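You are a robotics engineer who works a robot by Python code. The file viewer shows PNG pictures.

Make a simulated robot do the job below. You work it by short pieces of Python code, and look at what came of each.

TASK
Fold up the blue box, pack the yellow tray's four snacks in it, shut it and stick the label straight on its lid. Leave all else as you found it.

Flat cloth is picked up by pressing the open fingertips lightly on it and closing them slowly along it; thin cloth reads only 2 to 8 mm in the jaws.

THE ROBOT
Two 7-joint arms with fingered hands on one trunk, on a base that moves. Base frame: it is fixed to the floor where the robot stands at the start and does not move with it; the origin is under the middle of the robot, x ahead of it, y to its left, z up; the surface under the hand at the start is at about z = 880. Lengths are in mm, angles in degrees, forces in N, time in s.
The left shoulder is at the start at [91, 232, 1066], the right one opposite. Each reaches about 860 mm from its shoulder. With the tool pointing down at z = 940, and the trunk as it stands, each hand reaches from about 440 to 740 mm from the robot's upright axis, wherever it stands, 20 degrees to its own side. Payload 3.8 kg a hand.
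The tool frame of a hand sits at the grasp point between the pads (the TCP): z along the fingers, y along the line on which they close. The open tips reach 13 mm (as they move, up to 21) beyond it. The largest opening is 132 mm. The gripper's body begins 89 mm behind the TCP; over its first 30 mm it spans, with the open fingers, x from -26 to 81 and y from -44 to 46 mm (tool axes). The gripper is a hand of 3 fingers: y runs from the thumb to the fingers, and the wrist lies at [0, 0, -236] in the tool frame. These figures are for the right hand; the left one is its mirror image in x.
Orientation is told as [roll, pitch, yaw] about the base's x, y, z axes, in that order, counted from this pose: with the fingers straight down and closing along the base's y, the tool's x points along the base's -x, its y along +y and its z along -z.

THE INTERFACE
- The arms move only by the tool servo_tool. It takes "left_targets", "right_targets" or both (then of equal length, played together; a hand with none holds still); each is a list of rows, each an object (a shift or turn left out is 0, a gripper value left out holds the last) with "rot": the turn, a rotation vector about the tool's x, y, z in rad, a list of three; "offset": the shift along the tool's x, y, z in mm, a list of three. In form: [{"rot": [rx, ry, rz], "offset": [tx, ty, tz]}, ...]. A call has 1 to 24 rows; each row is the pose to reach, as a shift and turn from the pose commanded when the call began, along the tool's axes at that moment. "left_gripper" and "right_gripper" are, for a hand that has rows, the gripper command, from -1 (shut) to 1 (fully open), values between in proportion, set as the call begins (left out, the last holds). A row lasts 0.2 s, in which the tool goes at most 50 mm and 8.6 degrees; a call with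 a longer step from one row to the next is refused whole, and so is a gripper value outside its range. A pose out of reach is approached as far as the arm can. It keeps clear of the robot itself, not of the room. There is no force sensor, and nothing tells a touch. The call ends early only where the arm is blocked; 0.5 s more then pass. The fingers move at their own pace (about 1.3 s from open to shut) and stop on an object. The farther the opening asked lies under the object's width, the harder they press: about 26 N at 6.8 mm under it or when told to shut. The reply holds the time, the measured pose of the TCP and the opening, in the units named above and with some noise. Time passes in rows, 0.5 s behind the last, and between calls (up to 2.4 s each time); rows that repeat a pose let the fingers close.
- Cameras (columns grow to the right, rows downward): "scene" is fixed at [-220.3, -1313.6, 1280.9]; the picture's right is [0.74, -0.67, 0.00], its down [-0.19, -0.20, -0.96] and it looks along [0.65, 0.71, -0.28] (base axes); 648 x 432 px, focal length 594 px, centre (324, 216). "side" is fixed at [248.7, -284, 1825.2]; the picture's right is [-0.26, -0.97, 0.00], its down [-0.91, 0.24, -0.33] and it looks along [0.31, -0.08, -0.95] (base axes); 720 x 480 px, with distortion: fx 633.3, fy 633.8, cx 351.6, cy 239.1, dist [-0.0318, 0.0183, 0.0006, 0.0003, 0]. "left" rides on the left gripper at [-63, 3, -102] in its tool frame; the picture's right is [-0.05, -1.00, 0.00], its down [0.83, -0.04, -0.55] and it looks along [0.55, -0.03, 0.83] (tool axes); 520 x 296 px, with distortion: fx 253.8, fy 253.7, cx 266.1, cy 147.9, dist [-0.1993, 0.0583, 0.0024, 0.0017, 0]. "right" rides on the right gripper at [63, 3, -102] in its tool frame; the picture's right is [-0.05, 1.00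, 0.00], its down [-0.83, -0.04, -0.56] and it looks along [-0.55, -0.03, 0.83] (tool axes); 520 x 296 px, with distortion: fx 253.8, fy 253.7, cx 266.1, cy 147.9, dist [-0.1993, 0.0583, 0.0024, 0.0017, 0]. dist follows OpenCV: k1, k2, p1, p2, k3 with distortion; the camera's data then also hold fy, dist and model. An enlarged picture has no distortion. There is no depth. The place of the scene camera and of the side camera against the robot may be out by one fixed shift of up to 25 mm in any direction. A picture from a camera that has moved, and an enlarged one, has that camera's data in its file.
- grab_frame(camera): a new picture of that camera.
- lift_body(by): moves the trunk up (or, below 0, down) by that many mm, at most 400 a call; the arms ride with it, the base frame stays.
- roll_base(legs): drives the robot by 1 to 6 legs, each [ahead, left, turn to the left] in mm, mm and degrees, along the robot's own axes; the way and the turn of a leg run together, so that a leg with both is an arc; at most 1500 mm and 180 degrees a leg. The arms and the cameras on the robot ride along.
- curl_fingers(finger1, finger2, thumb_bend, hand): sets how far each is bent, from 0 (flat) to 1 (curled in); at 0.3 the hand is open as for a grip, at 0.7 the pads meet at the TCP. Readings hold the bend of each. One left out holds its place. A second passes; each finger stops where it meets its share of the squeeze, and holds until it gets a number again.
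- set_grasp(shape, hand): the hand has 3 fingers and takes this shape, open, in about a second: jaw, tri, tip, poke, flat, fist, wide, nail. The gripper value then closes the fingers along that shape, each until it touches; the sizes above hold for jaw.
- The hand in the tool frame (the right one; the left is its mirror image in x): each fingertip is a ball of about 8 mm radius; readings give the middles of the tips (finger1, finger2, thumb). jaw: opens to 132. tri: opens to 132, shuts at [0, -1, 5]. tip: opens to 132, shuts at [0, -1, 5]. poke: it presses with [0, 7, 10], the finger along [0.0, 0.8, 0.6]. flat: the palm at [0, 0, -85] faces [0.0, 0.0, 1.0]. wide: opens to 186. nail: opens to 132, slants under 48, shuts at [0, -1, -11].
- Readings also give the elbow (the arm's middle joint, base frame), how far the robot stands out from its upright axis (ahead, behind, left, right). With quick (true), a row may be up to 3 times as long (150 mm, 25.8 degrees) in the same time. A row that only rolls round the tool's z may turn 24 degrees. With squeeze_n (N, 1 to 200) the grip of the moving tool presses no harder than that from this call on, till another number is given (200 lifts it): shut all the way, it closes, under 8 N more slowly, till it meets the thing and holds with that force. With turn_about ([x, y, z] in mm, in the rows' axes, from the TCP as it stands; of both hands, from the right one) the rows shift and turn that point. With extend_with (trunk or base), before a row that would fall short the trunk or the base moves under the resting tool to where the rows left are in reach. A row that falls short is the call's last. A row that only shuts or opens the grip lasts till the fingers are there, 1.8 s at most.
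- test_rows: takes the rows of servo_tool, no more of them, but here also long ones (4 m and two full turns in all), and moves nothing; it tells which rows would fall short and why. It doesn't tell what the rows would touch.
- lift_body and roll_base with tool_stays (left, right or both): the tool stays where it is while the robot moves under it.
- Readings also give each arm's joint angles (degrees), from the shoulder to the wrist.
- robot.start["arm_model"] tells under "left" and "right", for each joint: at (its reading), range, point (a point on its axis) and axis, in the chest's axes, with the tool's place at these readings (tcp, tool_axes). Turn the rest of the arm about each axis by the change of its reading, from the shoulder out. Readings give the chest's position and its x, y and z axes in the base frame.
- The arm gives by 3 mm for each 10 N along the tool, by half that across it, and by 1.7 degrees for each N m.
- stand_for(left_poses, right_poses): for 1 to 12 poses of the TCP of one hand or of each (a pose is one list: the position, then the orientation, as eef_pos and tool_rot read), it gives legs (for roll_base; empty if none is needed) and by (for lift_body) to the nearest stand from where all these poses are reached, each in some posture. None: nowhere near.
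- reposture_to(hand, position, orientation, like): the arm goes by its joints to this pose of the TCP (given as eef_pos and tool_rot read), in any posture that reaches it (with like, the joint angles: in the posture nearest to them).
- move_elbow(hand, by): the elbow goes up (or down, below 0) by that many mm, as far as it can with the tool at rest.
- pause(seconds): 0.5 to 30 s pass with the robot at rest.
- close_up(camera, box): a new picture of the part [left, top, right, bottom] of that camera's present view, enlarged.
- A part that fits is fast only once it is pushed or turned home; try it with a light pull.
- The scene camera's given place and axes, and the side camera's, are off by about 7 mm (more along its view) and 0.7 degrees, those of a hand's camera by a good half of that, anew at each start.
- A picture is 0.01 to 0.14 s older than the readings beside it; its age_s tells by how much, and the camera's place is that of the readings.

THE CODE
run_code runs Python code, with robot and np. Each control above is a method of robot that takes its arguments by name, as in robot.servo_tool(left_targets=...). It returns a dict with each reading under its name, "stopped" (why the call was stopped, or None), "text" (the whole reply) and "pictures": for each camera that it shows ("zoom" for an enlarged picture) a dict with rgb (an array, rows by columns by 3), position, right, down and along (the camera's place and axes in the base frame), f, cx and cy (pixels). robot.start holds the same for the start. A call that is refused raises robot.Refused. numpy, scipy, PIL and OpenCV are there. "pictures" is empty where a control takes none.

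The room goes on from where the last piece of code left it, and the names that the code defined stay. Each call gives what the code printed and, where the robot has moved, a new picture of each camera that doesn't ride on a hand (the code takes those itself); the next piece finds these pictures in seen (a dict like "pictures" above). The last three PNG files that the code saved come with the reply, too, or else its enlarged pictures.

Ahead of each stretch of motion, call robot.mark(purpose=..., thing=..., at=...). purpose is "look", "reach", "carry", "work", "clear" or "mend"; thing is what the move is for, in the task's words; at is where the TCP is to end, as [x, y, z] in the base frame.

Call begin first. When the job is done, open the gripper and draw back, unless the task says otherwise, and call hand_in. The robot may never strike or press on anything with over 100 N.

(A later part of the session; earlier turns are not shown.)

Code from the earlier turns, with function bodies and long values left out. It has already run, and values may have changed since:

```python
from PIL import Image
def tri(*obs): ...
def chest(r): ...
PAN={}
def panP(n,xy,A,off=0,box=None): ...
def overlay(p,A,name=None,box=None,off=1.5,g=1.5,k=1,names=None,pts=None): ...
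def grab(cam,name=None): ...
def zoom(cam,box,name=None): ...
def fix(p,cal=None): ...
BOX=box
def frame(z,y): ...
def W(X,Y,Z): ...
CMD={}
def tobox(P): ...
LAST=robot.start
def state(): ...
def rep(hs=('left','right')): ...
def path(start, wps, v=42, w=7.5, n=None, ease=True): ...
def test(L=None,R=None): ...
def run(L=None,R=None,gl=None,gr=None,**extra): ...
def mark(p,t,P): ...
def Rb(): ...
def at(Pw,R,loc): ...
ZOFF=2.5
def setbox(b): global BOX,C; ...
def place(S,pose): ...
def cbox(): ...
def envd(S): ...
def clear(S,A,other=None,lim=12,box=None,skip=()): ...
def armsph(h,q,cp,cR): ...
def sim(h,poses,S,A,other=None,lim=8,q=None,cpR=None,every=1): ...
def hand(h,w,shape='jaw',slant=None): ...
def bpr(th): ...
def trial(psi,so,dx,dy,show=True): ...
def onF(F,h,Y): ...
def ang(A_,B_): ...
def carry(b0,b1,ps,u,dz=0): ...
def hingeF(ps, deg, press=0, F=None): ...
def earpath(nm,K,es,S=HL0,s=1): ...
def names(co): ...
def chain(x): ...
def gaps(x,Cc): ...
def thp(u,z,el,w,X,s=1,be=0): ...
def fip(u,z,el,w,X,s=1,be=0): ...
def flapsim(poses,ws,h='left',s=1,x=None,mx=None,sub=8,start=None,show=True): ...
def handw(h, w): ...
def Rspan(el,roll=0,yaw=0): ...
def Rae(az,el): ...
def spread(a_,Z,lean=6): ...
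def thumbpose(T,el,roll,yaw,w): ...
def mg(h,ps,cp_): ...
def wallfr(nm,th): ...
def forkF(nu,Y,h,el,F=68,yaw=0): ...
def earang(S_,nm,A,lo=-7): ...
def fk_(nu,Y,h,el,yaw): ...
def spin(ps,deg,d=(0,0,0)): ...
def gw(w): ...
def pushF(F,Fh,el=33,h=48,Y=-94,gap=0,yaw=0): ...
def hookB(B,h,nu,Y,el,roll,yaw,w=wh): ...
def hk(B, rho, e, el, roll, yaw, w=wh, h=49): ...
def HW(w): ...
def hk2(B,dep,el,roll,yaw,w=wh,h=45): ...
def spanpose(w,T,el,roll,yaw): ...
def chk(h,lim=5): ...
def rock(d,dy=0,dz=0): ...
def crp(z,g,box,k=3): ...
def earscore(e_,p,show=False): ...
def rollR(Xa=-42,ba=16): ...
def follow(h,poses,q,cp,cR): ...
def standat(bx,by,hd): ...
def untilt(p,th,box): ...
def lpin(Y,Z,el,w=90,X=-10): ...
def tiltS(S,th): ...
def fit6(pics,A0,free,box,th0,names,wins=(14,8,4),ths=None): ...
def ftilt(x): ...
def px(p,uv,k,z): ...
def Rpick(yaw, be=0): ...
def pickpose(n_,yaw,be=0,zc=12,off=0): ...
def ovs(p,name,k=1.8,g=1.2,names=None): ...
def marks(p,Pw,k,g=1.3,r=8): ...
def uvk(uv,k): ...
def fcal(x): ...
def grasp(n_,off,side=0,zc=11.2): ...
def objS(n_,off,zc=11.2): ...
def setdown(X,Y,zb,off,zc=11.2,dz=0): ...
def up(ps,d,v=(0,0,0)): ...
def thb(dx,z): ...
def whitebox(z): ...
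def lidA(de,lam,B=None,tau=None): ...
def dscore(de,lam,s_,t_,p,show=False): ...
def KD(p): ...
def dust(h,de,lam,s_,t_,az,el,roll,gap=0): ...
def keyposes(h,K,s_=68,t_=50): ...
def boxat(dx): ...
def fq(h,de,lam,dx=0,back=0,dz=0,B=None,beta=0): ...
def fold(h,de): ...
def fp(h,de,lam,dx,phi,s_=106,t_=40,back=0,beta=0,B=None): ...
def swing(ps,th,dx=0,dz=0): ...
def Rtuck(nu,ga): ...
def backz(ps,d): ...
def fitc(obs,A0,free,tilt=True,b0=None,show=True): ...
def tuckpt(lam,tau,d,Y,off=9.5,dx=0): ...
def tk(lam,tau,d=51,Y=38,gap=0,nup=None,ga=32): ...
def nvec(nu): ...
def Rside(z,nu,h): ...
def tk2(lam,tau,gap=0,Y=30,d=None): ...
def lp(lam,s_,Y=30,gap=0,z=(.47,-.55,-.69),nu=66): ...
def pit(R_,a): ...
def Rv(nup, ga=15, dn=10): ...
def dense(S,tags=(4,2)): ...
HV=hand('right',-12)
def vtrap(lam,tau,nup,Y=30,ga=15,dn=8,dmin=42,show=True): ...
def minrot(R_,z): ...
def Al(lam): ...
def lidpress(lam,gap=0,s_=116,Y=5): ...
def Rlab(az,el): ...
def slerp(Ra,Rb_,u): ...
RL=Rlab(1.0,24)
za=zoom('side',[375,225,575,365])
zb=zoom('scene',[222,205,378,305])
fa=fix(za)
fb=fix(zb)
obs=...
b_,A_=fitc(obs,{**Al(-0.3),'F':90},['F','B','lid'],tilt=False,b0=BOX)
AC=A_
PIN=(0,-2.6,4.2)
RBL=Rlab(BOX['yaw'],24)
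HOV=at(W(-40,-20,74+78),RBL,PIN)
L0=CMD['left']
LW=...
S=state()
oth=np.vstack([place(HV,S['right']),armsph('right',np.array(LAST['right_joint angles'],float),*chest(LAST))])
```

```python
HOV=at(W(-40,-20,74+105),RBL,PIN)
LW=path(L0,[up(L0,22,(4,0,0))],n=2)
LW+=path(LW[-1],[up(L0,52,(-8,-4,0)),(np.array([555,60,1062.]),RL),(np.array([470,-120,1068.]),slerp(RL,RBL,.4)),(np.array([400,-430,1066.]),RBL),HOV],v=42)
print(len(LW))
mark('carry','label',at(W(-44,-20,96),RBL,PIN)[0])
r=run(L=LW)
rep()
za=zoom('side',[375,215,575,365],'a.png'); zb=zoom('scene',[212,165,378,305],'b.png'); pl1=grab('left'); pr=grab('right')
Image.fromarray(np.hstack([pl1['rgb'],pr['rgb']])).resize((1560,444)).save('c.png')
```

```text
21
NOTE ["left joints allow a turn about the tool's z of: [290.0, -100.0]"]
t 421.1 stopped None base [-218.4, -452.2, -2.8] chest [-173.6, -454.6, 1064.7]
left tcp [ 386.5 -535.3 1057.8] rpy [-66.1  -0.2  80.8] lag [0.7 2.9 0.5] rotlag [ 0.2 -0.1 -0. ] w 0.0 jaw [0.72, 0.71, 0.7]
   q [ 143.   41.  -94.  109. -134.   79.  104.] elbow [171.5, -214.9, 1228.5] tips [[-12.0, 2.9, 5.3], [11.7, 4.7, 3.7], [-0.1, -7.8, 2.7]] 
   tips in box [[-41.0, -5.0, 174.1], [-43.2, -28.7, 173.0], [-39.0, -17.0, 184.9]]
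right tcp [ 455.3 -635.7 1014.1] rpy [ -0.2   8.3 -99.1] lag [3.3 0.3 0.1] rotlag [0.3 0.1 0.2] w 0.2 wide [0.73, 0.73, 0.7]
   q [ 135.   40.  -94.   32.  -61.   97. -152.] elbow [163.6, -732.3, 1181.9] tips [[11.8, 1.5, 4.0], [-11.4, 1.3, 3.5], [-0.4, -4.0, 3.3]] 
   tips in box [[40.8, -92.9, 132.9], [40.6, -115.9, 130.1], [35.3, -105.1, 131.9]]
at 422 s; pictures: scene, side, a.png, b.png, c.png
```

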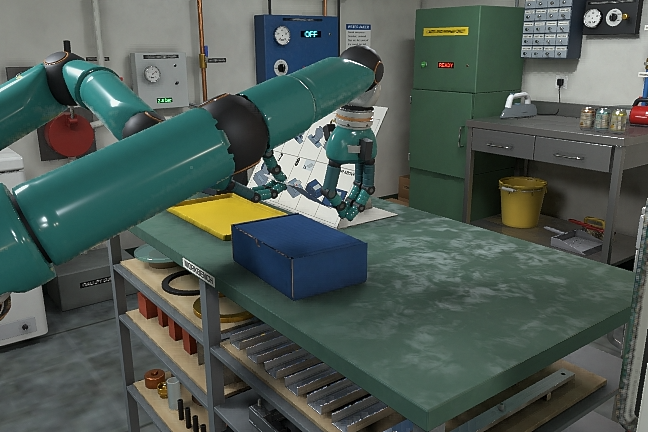

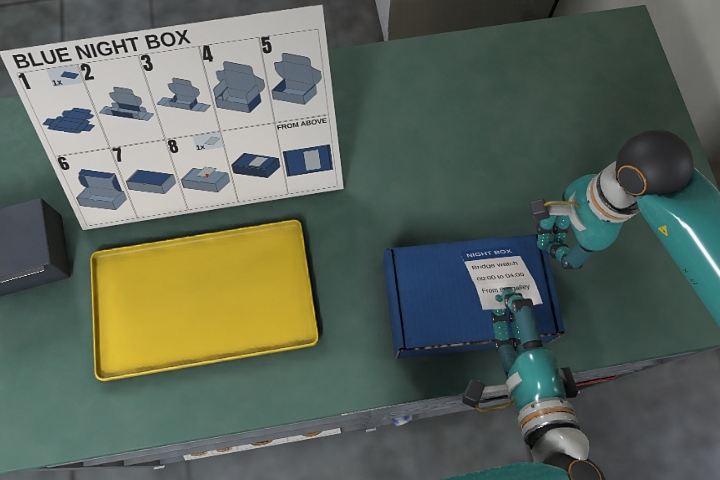

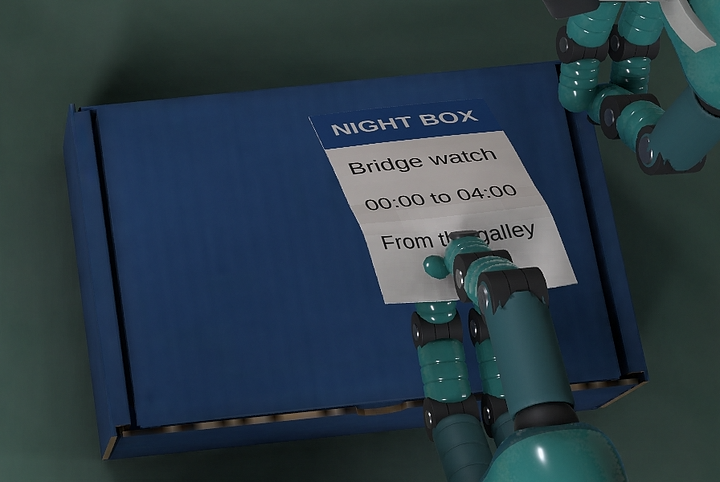

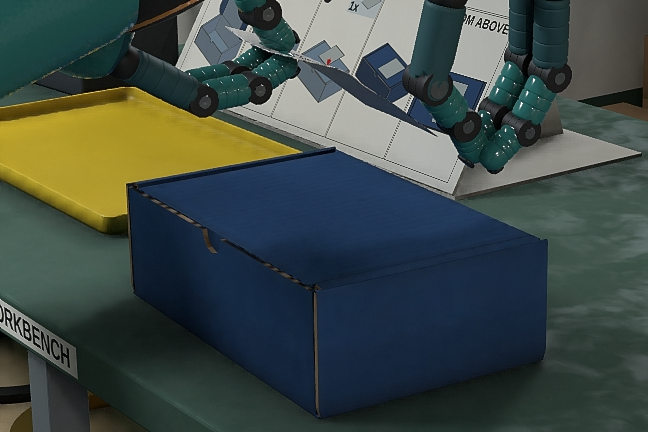

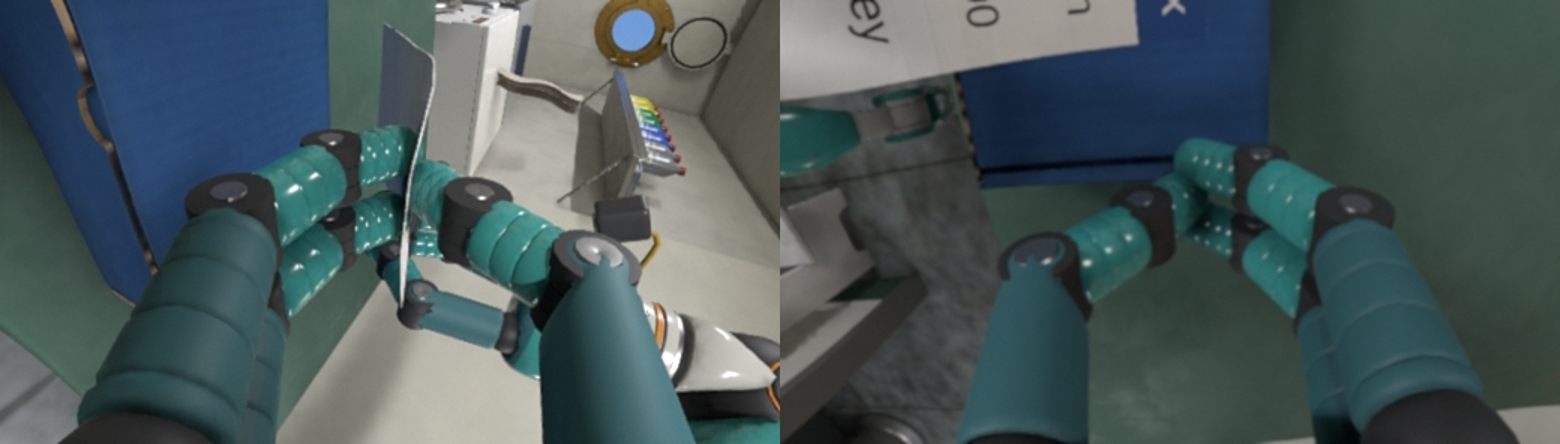

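```python
za=zoom('side',[445,238,565,318]); zb=zoom('scene',[255,160,345,220]); zl=zoom('left',[200,0,340,220])
Image.fromarray(np.clip(za['rgb']*1.8,0,255).astype(np.uint8)).resize((1440,964),Image.BICUBIC).save('a.png')
Image.fromarray(np.clip(zb['rgb']*1.6,0,255).astype(np.uint8)).resize((1296,864),Image.BICUBIC).save('b.png')
Image.fromarray(np.clip(zl['rgb']*1.2,0,255).astype(np.uint8)).resize((1560,885),Image.BICUBIC).save('c.png')
```

```text
at 424 s; pictures: a.png, b.png, c.png
```

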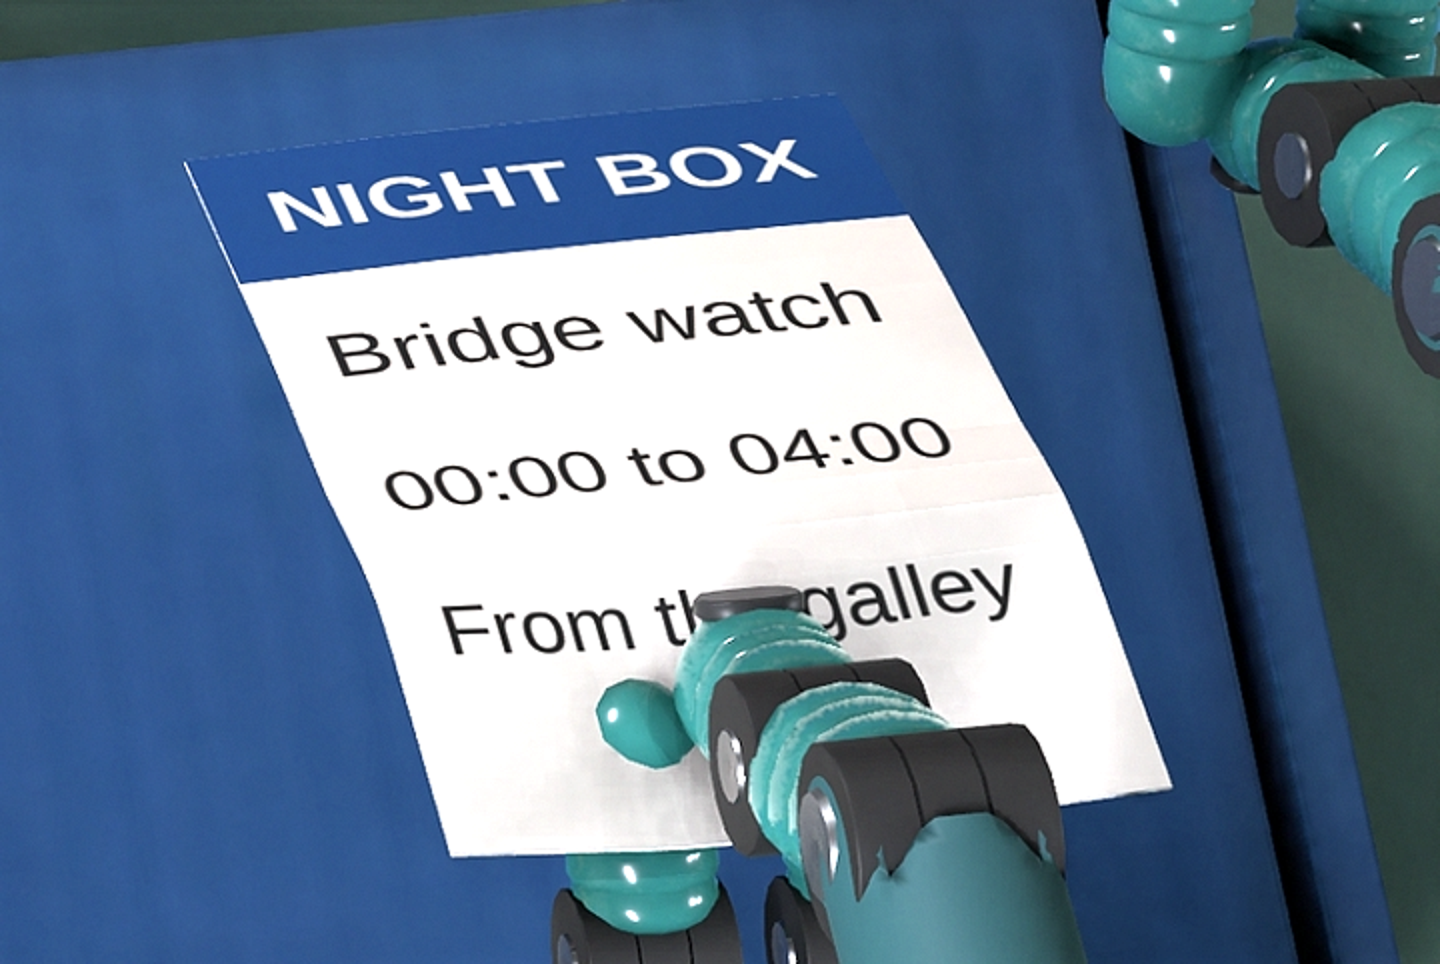

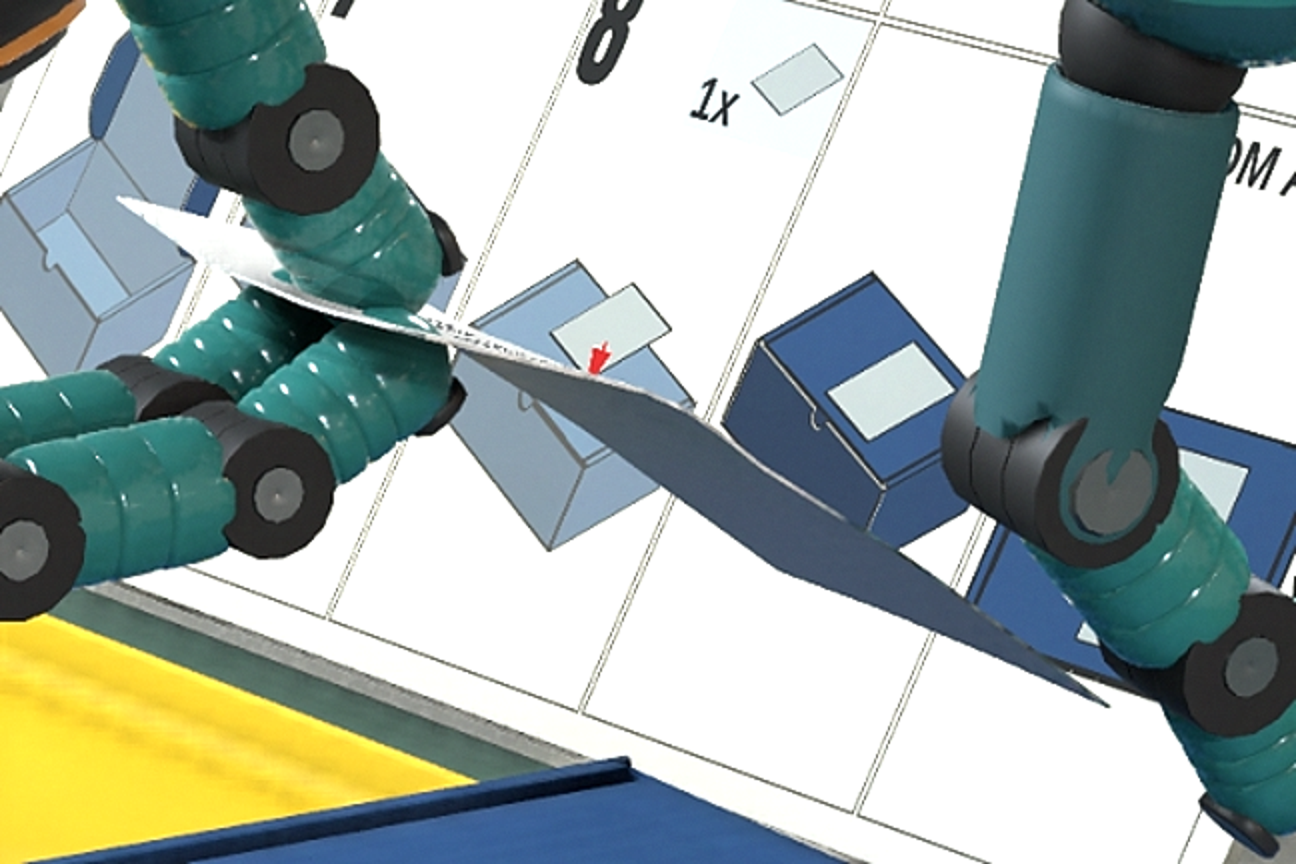

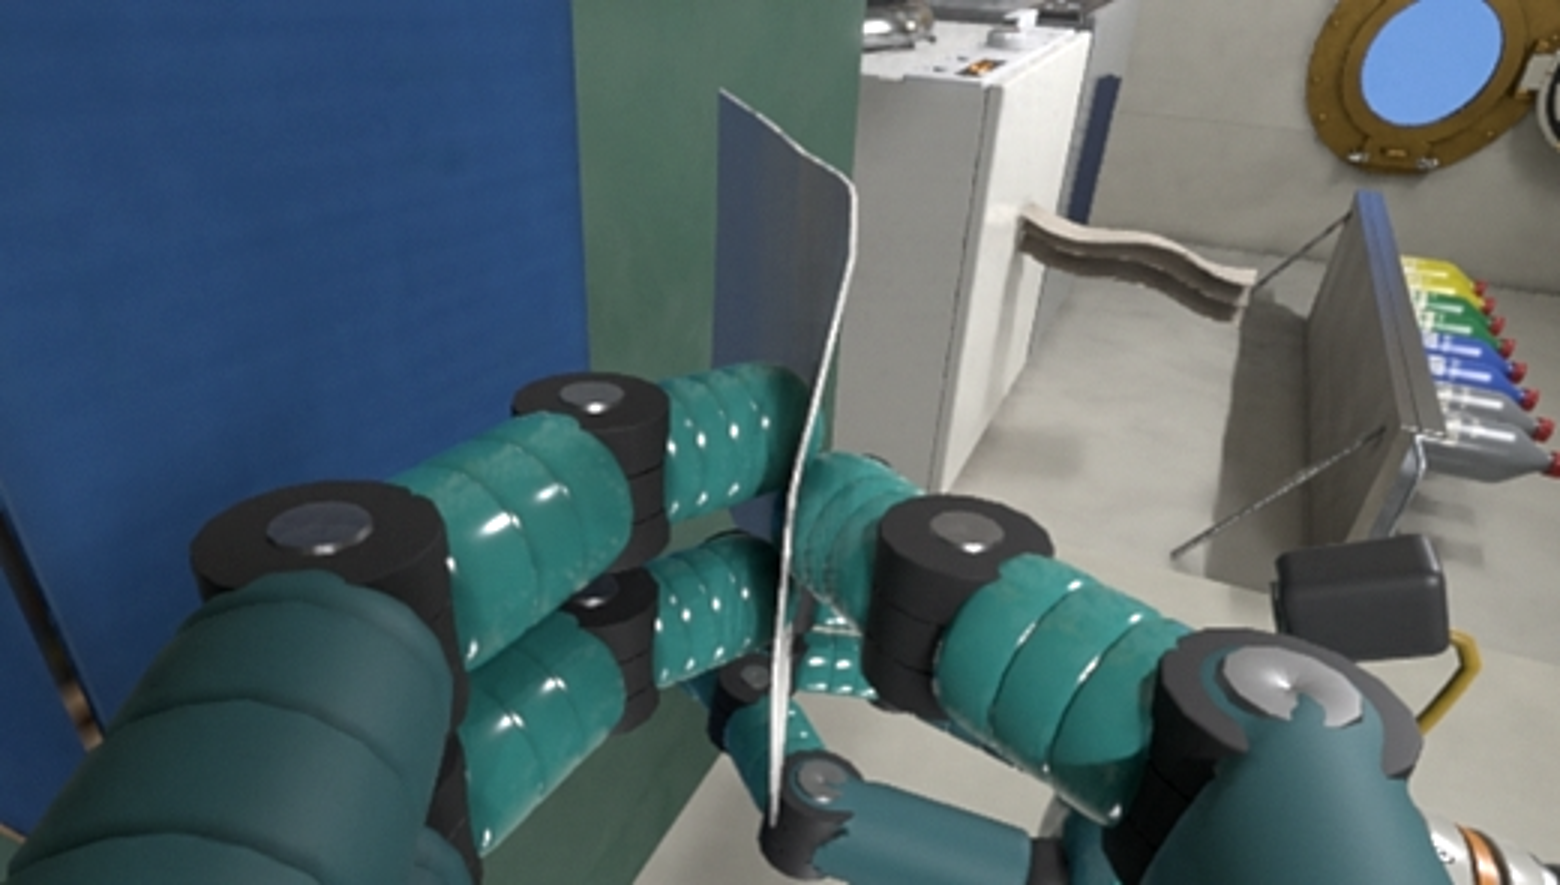

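```python
fa=fix(za);fb=fix(zb);fl=fix(zl)
def o_(p,uv,k): return (p,(uv[0]+.5)/k-.5,(uv[1]+.5)/k-.5)
def tb(P): return tobox(np.array(P)-[0,0,ZOFF]).round(1)
FLc=tri(o_(fa,(186,162),2),o_(fb,(780,569),2)); FRc=tri(o_(fa,(838,92),2),o_(fb,(1110,707),2)); NLc=tri(o_(fa,(450,857),2),o_(fb,(117,197),2)); NRc=tri(o_(fa,(1172,788),2),o_(fb,(452,345),2))
for n_,c_ in (('FL',FLc),('FR',FRc),('NL',NLc),('NR',NRc)): print(n_,tb(c_[0]),np.round(c_[1],1))
print('with left cam: FL',tb(tri(o_(fa,(186,162),2),o_(fl,(722,91),3))[0]),'NL',tb(tri(o_(fa,(450,857),2),o_(fl,(855,200),3))[0]),'NR',tb(tri(o_(fa,(1172,788),2),o_(fl,(774,825),3))[0]))
print('widths',np.linalg.norm(FLc[0]-FRc[0]),np.linalg.norm(NLc[0]-NRc[0]),'chords',np.linalg.norm(FLc[0]-NLc[0]),np.linalg.norm(FRc[0]-NRc[0]))
S=state();print('pinch',tobox(S['left'][0]+S['left'][1]@np.array(PIN)))
Hl=hand('left',-4)
for el in (20,24,30,36,40):
    R_=Rlab(BOX['yaw'],el)
    for hgt in (26,22,18):
        ps=at(W(-44,-20,73+hgt),R_,PIN); print(el,hgt,clear(place(Hl,ps),AC,lim=12,skip=('tuck','eFL','eFR')))
```

```text
FL [ 41.9  20.2 126. ] [0.3 0.3]
FR [ 42.7 -55.6 124.6] [0. 0.]
NL [-53.3  18.4 187. ] [0.3 0.3]
NR [-51.8 -58.5 182.6] [1.5 1.5]
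with left cam: FL [ 41.5  21.1 126.4] NL [-53.4  21.6 187.4] NR [-52.8 -57.  183.3]
widths 75.77911451221301 77.10447560949122 chords 113.12478400205745 110.93736319715408
pinch [-39.8 -17.  179.5]
20 26 F:fing 0.3, lid:f1 10.5, lid:fing 0.2
20 22 F:fing -3.6, lid:f1 6.5, lid:fing -3.8
20 18 F:fing -7.3, lid:f1 2.5, lid:fing -7.8
24 26 F:fing 2.9, lid:f1 10.8, lid:fing 2.1
24 22 F:fing -1.0, lid:f1 6.8, lid:fing -1.9
24 18 F:fing -4.7, lid:f1 2.8, lid:fing -5.9
30 26 F:fing 5.7, lid:f1 11.3, lid:fing 5.0
30 22 F:fing 1.7, lid:f1 7.3, lid:fing 1.1
30 18 F:fing -2.3, lid:f1 3.3, lid:fing -2.9
36 26 F:fing 8.7, lid:f1 11.6, lid:fing 8.1
36 22 F:fing 4.7, lid:f1 7.6, lid:fing 4.1
36 18 F:fing 0.7, lid:f1 3.6, lid:fing 0.1
40 26 F:fing 10.7, lid:f1 11.5, lid:fing 10.2
40 22 F:fing 6.7, lid:f1 7.5, lid:fing 6.2
40 18 F:fing 2.7, lid:f1 3.5, lid:fing 2.2
at 424 s; pictures: none, as the robot has not moved
```

```python
pin0=CMD['left'][0]+CMD['left'][1]@np.array(PIN); act=np.array([-39.8,-17.0,179.5]); off=tobox(pin0)-act; print('cmd-act',off)
def LP(X,Z,el,Y=-18.3): return at(W(*(np.array([X,Y,Z])+off)),Rlab(BOX['yaw']-0.7,el),PIN)
LW=[LP(-37,172,24,-17.3),LP(-31,157,24,-17.9),LP(-27,143,24),LP(-26.4,133,24),LP(-27.2,126,24),LP(-31.5,117.5,25),LP(-36,108.5,27),LP(-39.3,101,29)]
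print(clear(place(Hl,LW[-1]),AC,lim=12,skip=('tuck','eFL','eFR')))
mark('carry','label',LW[-1][0])
r=run(L=LW)
rep(['left'])
za=zoom('side',[375,225,575,365]); zb=zoom('scene',[240,185,360,265]); zl=zoom('left',[150,0,340,220])
Image.fromarray(np.clip(za['rgb']*1.8,0,255).astype(np.uint8)).resize((1440,964),Image.BICUBIC).save('a.png')
Image.fromarray(np.clip(zb['rgb']*1.6,0,255).astype(np.uint8)).resize((1296,864),Image.BICUBIC).save('b.png')
Image.fromarray(np.clip(zl['rgb']*1.2,0,255).astype(np.uint8)).resize((1040,590),Image.BICUBIC).save('c.png')
```

```text
cmd-act [-0.2 -3.  -0.5]
F:fing 7.3, lid:fing 6.0
NOTE ["left joints allow a turn about the tool's z of: [310.0, -100.0]"]
t 426.5 stopped None base [-218.4, -452.2, -2.8] chest [-171.9, -454.1, 1063.7]
left tcp [ 388.8 -540.8  978.6] rpy [-61.   -0.1  80.3] lag [ 2.8 -1.3 -0.6] rotlag [ 0.1 -0.   0.2] w 0.0 jaw [0.72, 0.72, 0.7]
   q [ 137.   38.  -97.  108. -137.   78.  106.] elbow [188.0, -221.2, 1187.4] tips [[-12.0, 2.9, 5.3], [11.9, 4.3, 4.1], [-0.1, -7.8, 2.7]] 
   tips in box [[-38.2, -10.1, 94.6], [-40.1, -34.0, 93.9], [-35.4, -22.1, 105.2]]
at 427 s; pictures: scene, side, a.png, b.png, c.png
```

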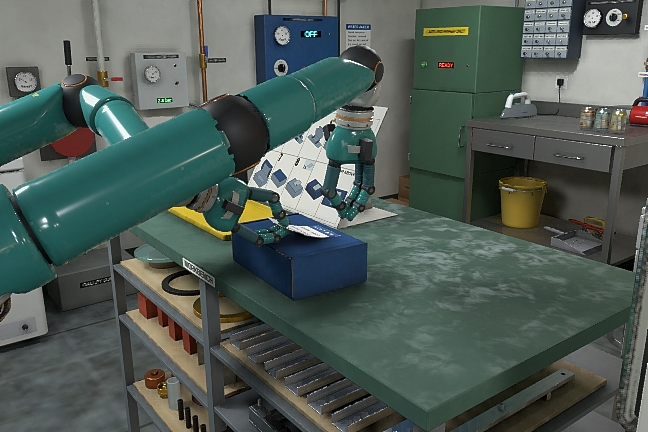

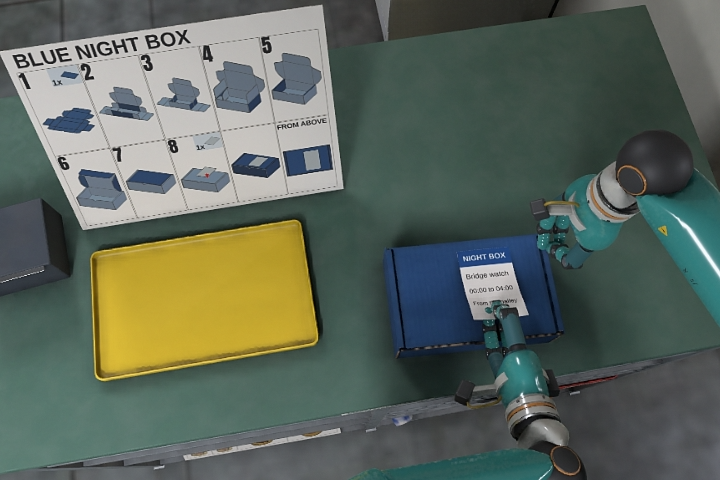

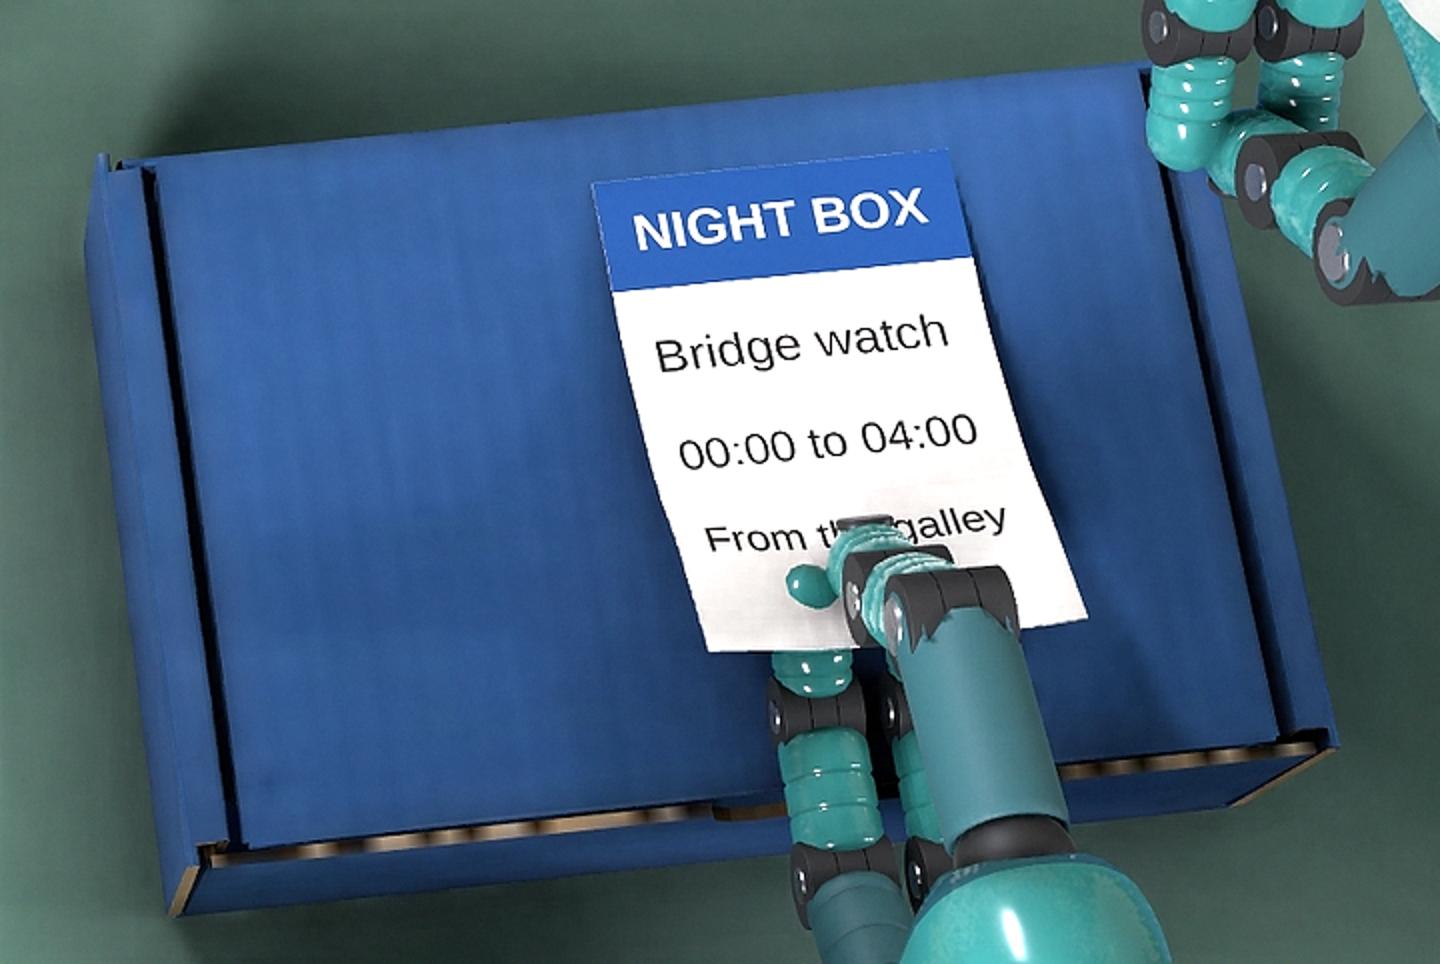

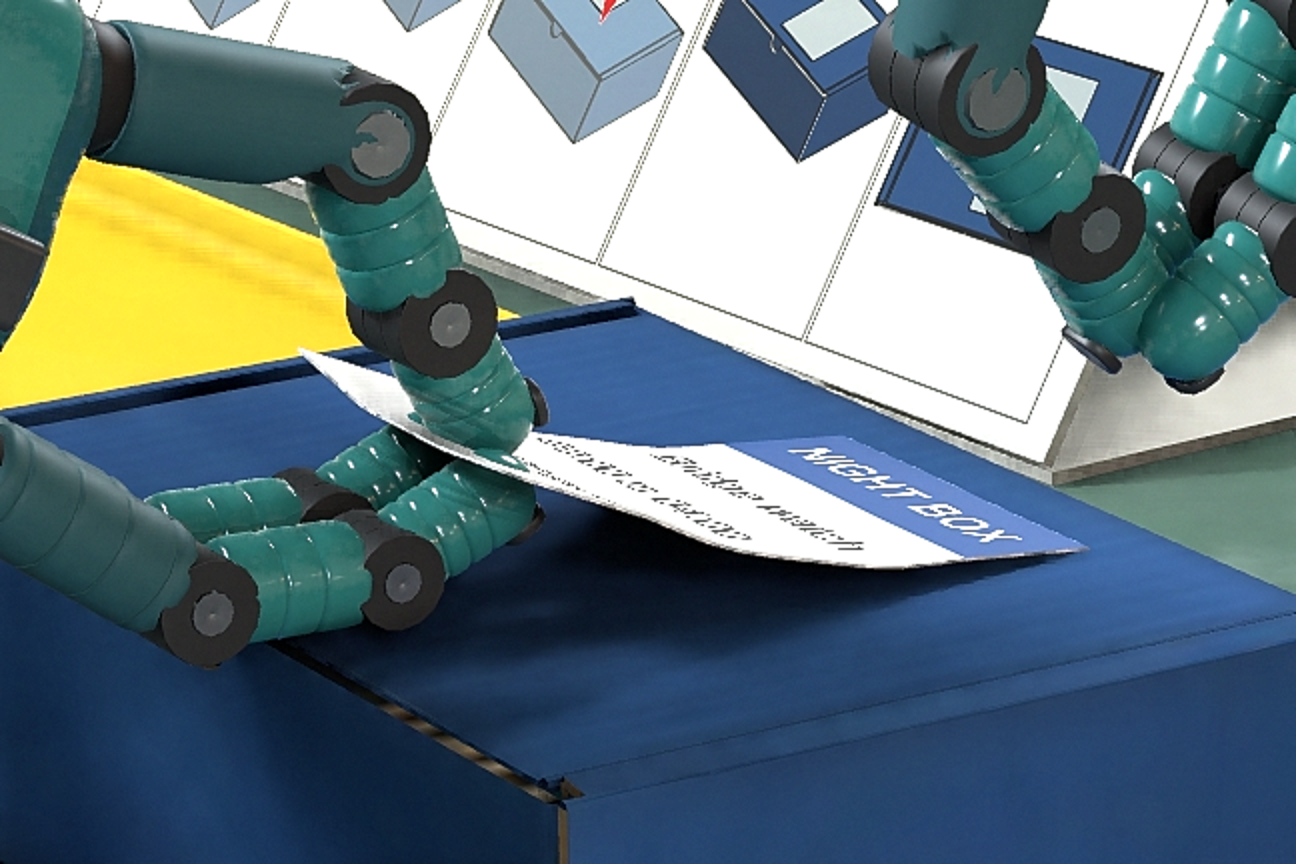

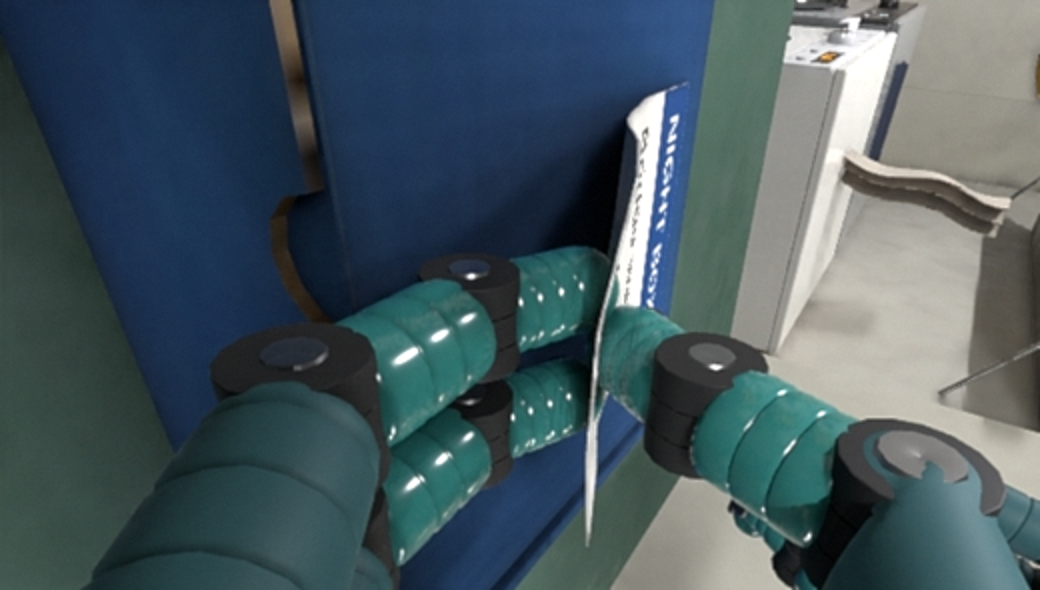

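```python
fa=fix(za);fb=fix(zb)
pts={'FL':((592,183),(848,437)),'FR':((948,149),(1087,548)),'BL':((613,292),(721,444)),'BR':((972,257),(963,558)),'NL':((707,653),(300,349))}
Q={}
for n_,(u1,u2) in pts.items():
    c_=tri(o_(fa,u1,2),o_(fb,u2,2)); Q[n_]=tb(c_[0]); print(n_,Q[n_],np.round(c_[1],1),'on lid',tb(px(fa,u1,2,879+2.5+74.2)))
print('far edge yaw',np.degrees(np.arctan2(Q['FR'][0]-Q['FL'][0],Q['FL'][1]-Q['FR'][1])),np.degrees(np.arctan2(Q['BR'][0]-Q['BL'][0],Q['BL'][1]-Q['BR'][1])))
print('lid corners',[tb(px(fa,u,2,879+2.5+z_)) for u,z_ in (((158,166),73.9),((1140,72),73.9),((246,848),72.6),((1275,742),72.6))])
print('NR at 103',tb(px(fa,(1088,618),2,879+2.5+104)))
```

```text
FL [58.1 14.4 73.9] [0.6 0.6] on lid [57.4 14.8 74.3]
FR [ 57.3 -61.2  74. ] [0.1 0.1] on lid [ 57.1 -61.1  74.3]
BL [32.7 14.8 77.1] [0.1 0.1] on lid [33.3 14.2 74.3]
BR [ 32.6 -61.   76.8] [0.1 0.1] on lid [ 33.1 -61.7  74.3]
NL [-49.7  14.3 107.7] [0.8 0.8] on lid [-44.1   7.4  74.3]
far edge yaw -0.6062819155173543 -0.07558805576908773
lid corners [array([ 70.7, 105.1,  74. ]), array([  70., -105.,   74.]), array([-73.4, 105.5,  72.7]), array([ -73.6, -104. ,   72.7])]
NR at 103 [-50.6 -61.8 104.1]
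at 427 s; pictures: none, as the robot has not moved
```

```python
def Rw_(tau,ph=0): return Rb()@frame([np.sin(np.radians(tau)),np.sin(np.radians(ph)),-np.cos(np.radians(tau))],[1,0,0])
RWI=Rw_(17)
NAIL=(0,2.0,12.0)
def NP(X,Y,h): return at(W(X-1,Y,73.3+0.009*X+h+2.2),RWI,NAIL)   # h: nail's underside over the lid
RW=path(CMD['right'],[NP(47,-45,22),NP(47,-23.3,9)],v=30); RW+=[NP(47,-23.3,2),NP(47,-23.3,-2.5)]
S=state();othL=np.vstack([place(Hl,S['left']),armsph('left',np.array(LAST['left_joint angles'],float),*chest(LAST))])
qr=sim('right',RW,HV,AC,other=othL,lim=4,every=1)
for X,Y in ((50,0),(-50,0),(-50,-46),(50,-46)): print(X,Y,follow('right',[NP(X,Y,0)],qr,*chest(LAST))[0][:2])
test(R=RW)
```

```text
r 0 [ 37. -96. 131.] [ 134   43  -89   42  -68   94 -145]  
r 1 [ 38. -75. 122.] [ 133   44  -87   51  -75   90 -137]  
r 2 [ 40. -55. 113.] [ 133   43  -86   58  -82   86 -130]  
r 3 [ 41. -34. 102.] [ 132   41  -86   59  -85   85 -127]  other:thumb 20.6
r 4 [ 41. -23.  96.] [ 132   39  -86   58  -86   84 -126]  other:thumb 17.7
r 5 [ 41. -23.  89.] [ 131   39  -86   59  -87   84 -126]  lid:th 0.7, other:thumb 15.3
r 6 [ 41. -23.  84.] [ 130   39  -85   59  -87   84 -125]  lid:f1 -2.2, lid:thumb 0.9, other:thumb 14.0
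50 0 (array([ 131.1,   34.5,  -85.2,   52.9,  -87.1,   84.2, -126.7]), np.float64(2.604892696897332e-13))
-50 0 (array([ 133. ,   45.6,  -84.6,   85.5,  -87. ,   85.3, -104.8]), np.float64(3.979039320256561e-13))
-50 -46 (array([ 131.7,   53.3,  -84.2,   91.9,  -87.3,   85.1, -106.2]), np.float64(1.6077746776921858e-13))
50 -46 (array([ 129.9,   42.8,  -85. ,   61.5,  -87.3,   83.8, -126.4]), np.float64(5.796914039811764e-13))
7 rows: every row is in reach
right fingertips at the last pose, as now bent (base frame): [[475.0, -544.0, 960.0], [471.0, -567.0, 959.0], [468.0, -554.0, 959.0]]
at 429 s; pictures: scene, side
```

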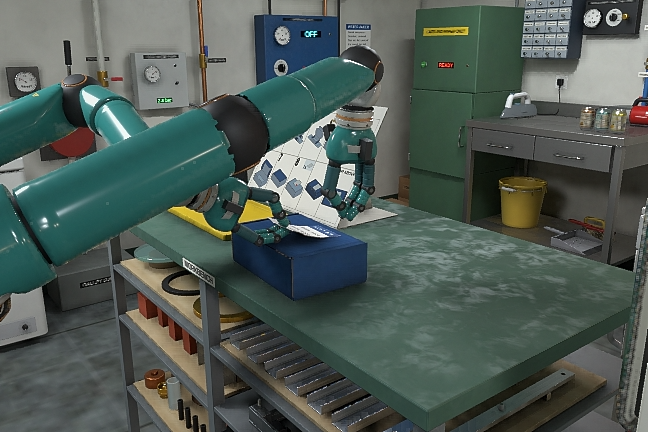

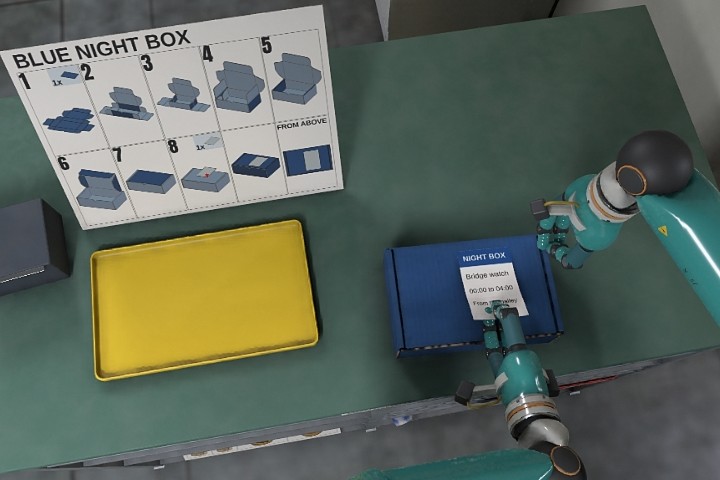

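```python
mark('work','label',RW[-1][0])
r=run(R=RW,gr=0,squeeze_n=200)
rep()
za=zoom('side',[375,225,575,365]); zb=zoom('scene',[240,185,360,265]); pr=grab('right')
Image.fromarray(np.clip(za['rgb']*1.8,0,255).astype(np.uint8)).save('a.png')
Image.fromarray(np.clip(zb['rgb']*1.6,0,255).astype(np.uint8)).resize((1296,864),Image.BICUBIC).save('b.png')
Image.fromarray(np.clip(pr['rgb']*1.4,0,255).astype(np.uint8)).resize((1040,592),Image.BICUBIC).save('c.png')
```

```text
NOTE ["right joints allow a turn about the tool's z of: [310.0, -40.0]"]
t 431.0 stopped None base [-218.4, -452.2, -2.8] chest [-172.3, -454.1, 1063.8]
left tcp [ 388.  -541.6  979.3] rpy [-61.1   0.1  80.2] lag [ 2.  -2.1  0.1] rotlag [-0.1 -0.1  0.1] w 0.0 jaw [0.72, 0.72, 0.7]
   q [ 137.   38.  -96.  108. -137.   77.  106.] elbow [188.0, -221.2, 1187.4] tips [[-12.0, 2.9, 5.3], [11.9, 4.3, 4.1], [-0.1, -7.8, 2.7]] 
   tips in box [[-38.8, -11.1, 95.3], [-40.8, -34.9, 94.6], [-36.0, -23.0, 105.9]]
right tcp [ 470.9 -554.6  966.3] rpy [ 17.    0.2 -99. ] lag [1.3 0.5 3.1] rotlag [ 0.2 -0.   0.2] w 0.2 wide [0.73, 0.73, 0.72]
   q [ 137.   38.  -99.   57.  -75.   77. -128.] elbow [164.5, -719.3, 1189.1] tips [[11.6, 0.3, 2.6], [-12.3, 0.5, 4.5], [0.8, -1.9, 2.0]] 
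   tips in box [[42.8, -11.0, 85.0], [43.6, -34.9, 83.2], [40.5, -21.8, 84.9]]
at 431 s; pictures: scene, side, a.png, b.png, c.png
```

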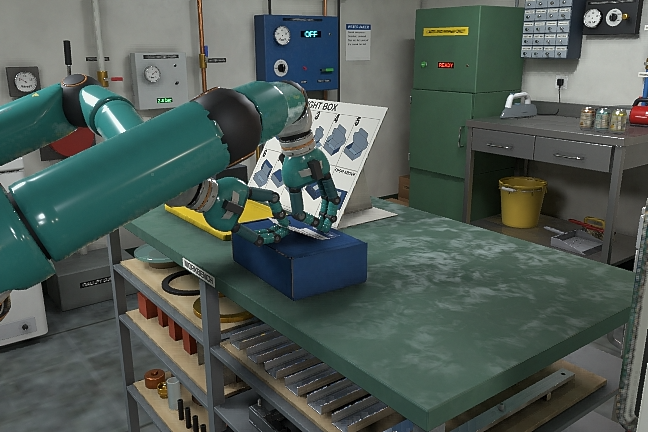

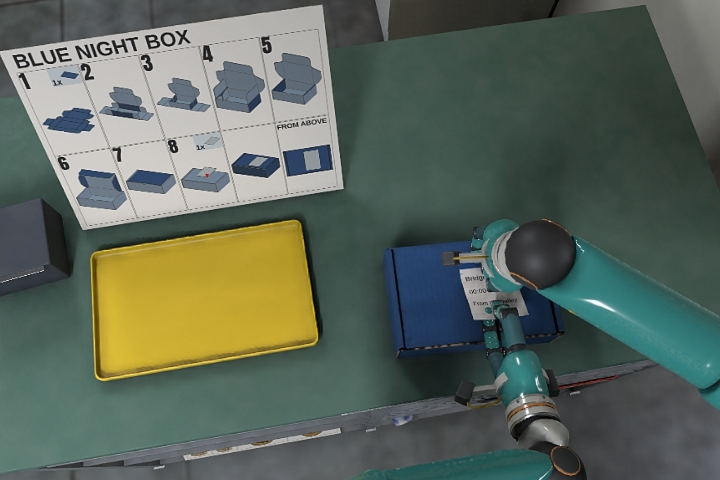

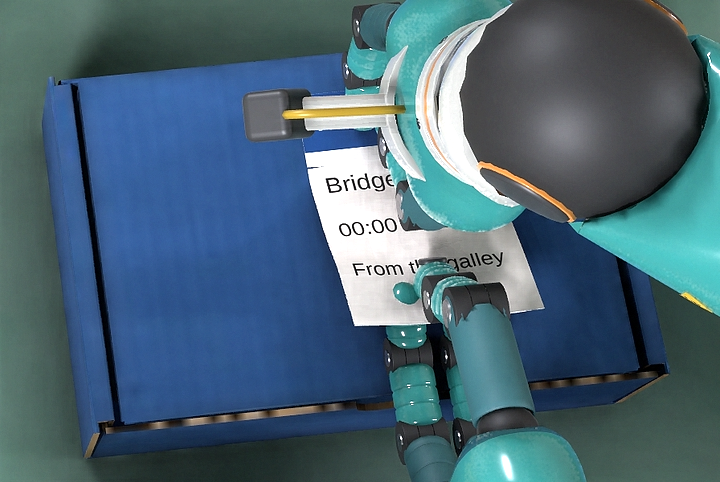

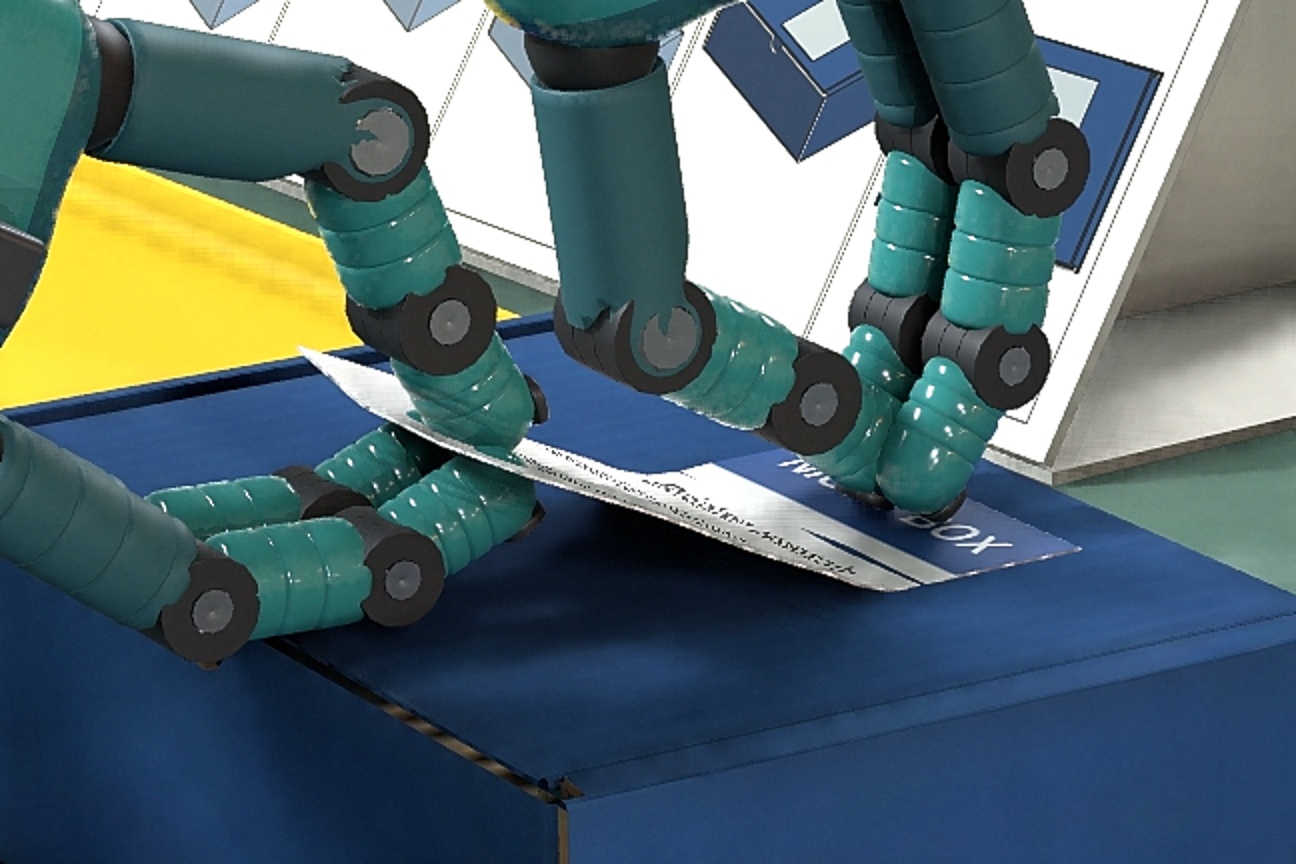

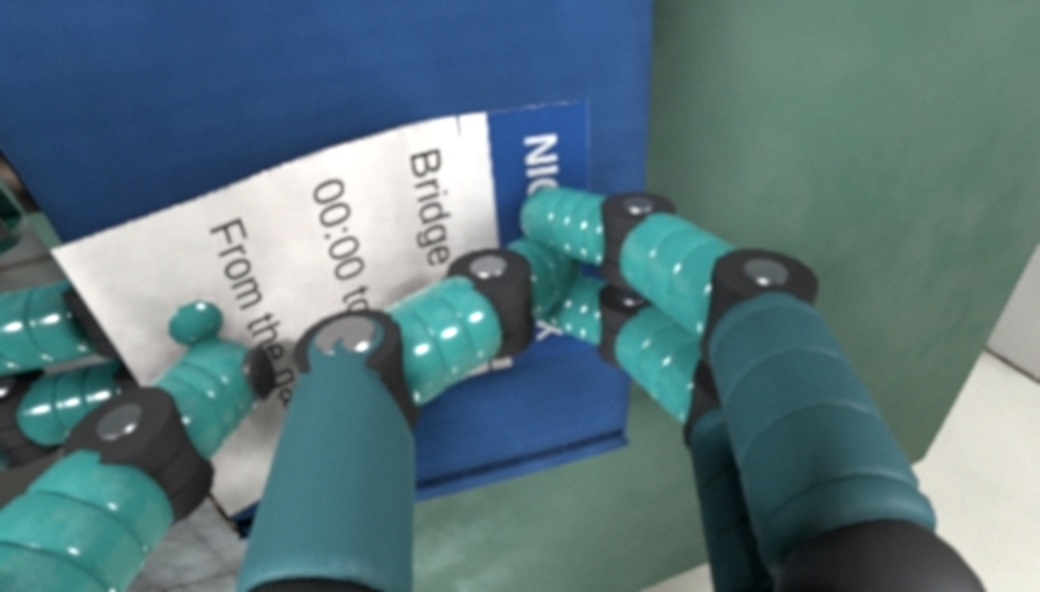

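```python
L0=CMD['left'];bx=Rb()[:,0]
LW=[up(L0,2.5),up(L0,4,-8*bx),up(L0,6,-24*bx),up(L0,9,-42*bx)]
sim('left',LW,hand('left',9),AC,lim=6)
mark('clear','label',LW[-1][0])
r=run(L=LW,gl=9)
rep()
za=zoom('side',[375,225,575,365]); zb=zoom('scene',[240,185,360,265]); pr=grab('right')
Image.fromarray(np.clip(za['rgb']*1.8,0,255).astype(np.uint8)).save('a.png')
Image.fromarray(np.clip(zb['rgb']*1.6,0,255).astype(np.uint8)).resize((1296,864),Image.BICUBIC).save('b.png')
Image.fromarray(np.clip(pr['rgb']*1.4,0,255).astype(np.uint8)).resize((1040,592),Image.BICUBIC).save('c.png')
```

```text
l 0 [-44. -21. 103.] [ 135   38  -94  109 -137   79  105]  F:fing 4.8, lid:fing 3.7, tuck:fing 5.4
l 1 [-52. -21. 104.] [ 135   39  -93  110 -137   81  105]  F:fing 5.9, lid:fing 5.9
l 2 [-68. -21. 106.] [ 135   39  -92  114 -137   83  107]  
l 3 [-86. -21. 109.] [ 136   39  -92  117 -136   86  108]  
NOTE ["left joints allow a turn about the tool's z of: [300.0, -100.0]"]
t 432.4 stopped None base [-218.4, -452.2, -2.8] chest [-172.3, -454.1, 1063.8]
left tcp [ 346.3 -532.6  987.8] rpy [-61.1   0.1  80.2] lag [ 1.7  0.2 -0.4] rotlag [-0.1 -0.1  0.1] w 7.3 jaw [0.7, 0.69, 0.68]
   q [ 139.   39.  -95.  116. -135.   83.  111.] elbow [181.5, -220.7, 1201.3] tips [[-12.0, 8.9, 5.3], [12.3, 10.3, 3.9], [0.2, -12.1, 3.9]] 
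   tips in box [[-84.3, -8.8, 98.5], [-86.5, -33.1, 98.0], [-75.5, -21.1, 117.6]]
right tcp [ 471.1 -553.8  967.1] rpy [ 16.8   0.3 -99.1] lag [1.5 1.3 3.9] rotlag [0.3 0.1 0.1] w 0.2 wide [0.73, 0.73, 0.72]
   q [ 137.   38.  -99.   57.  -75.   77. -128.] elbow [164.5, -719.3, 1189.1] tips [[11.6, 0.3, 2.6], [-11.9, 0.5, 3.4], [0.8, -1.9, 2.0]] 
   tips in box [[42.8, -10.2, 85.8], [43.3, -33.7, 85.0], [40.6, -21.0, 85.7]]
at 432 s; pictures: scene, side, a.png, b.png, c.png
```

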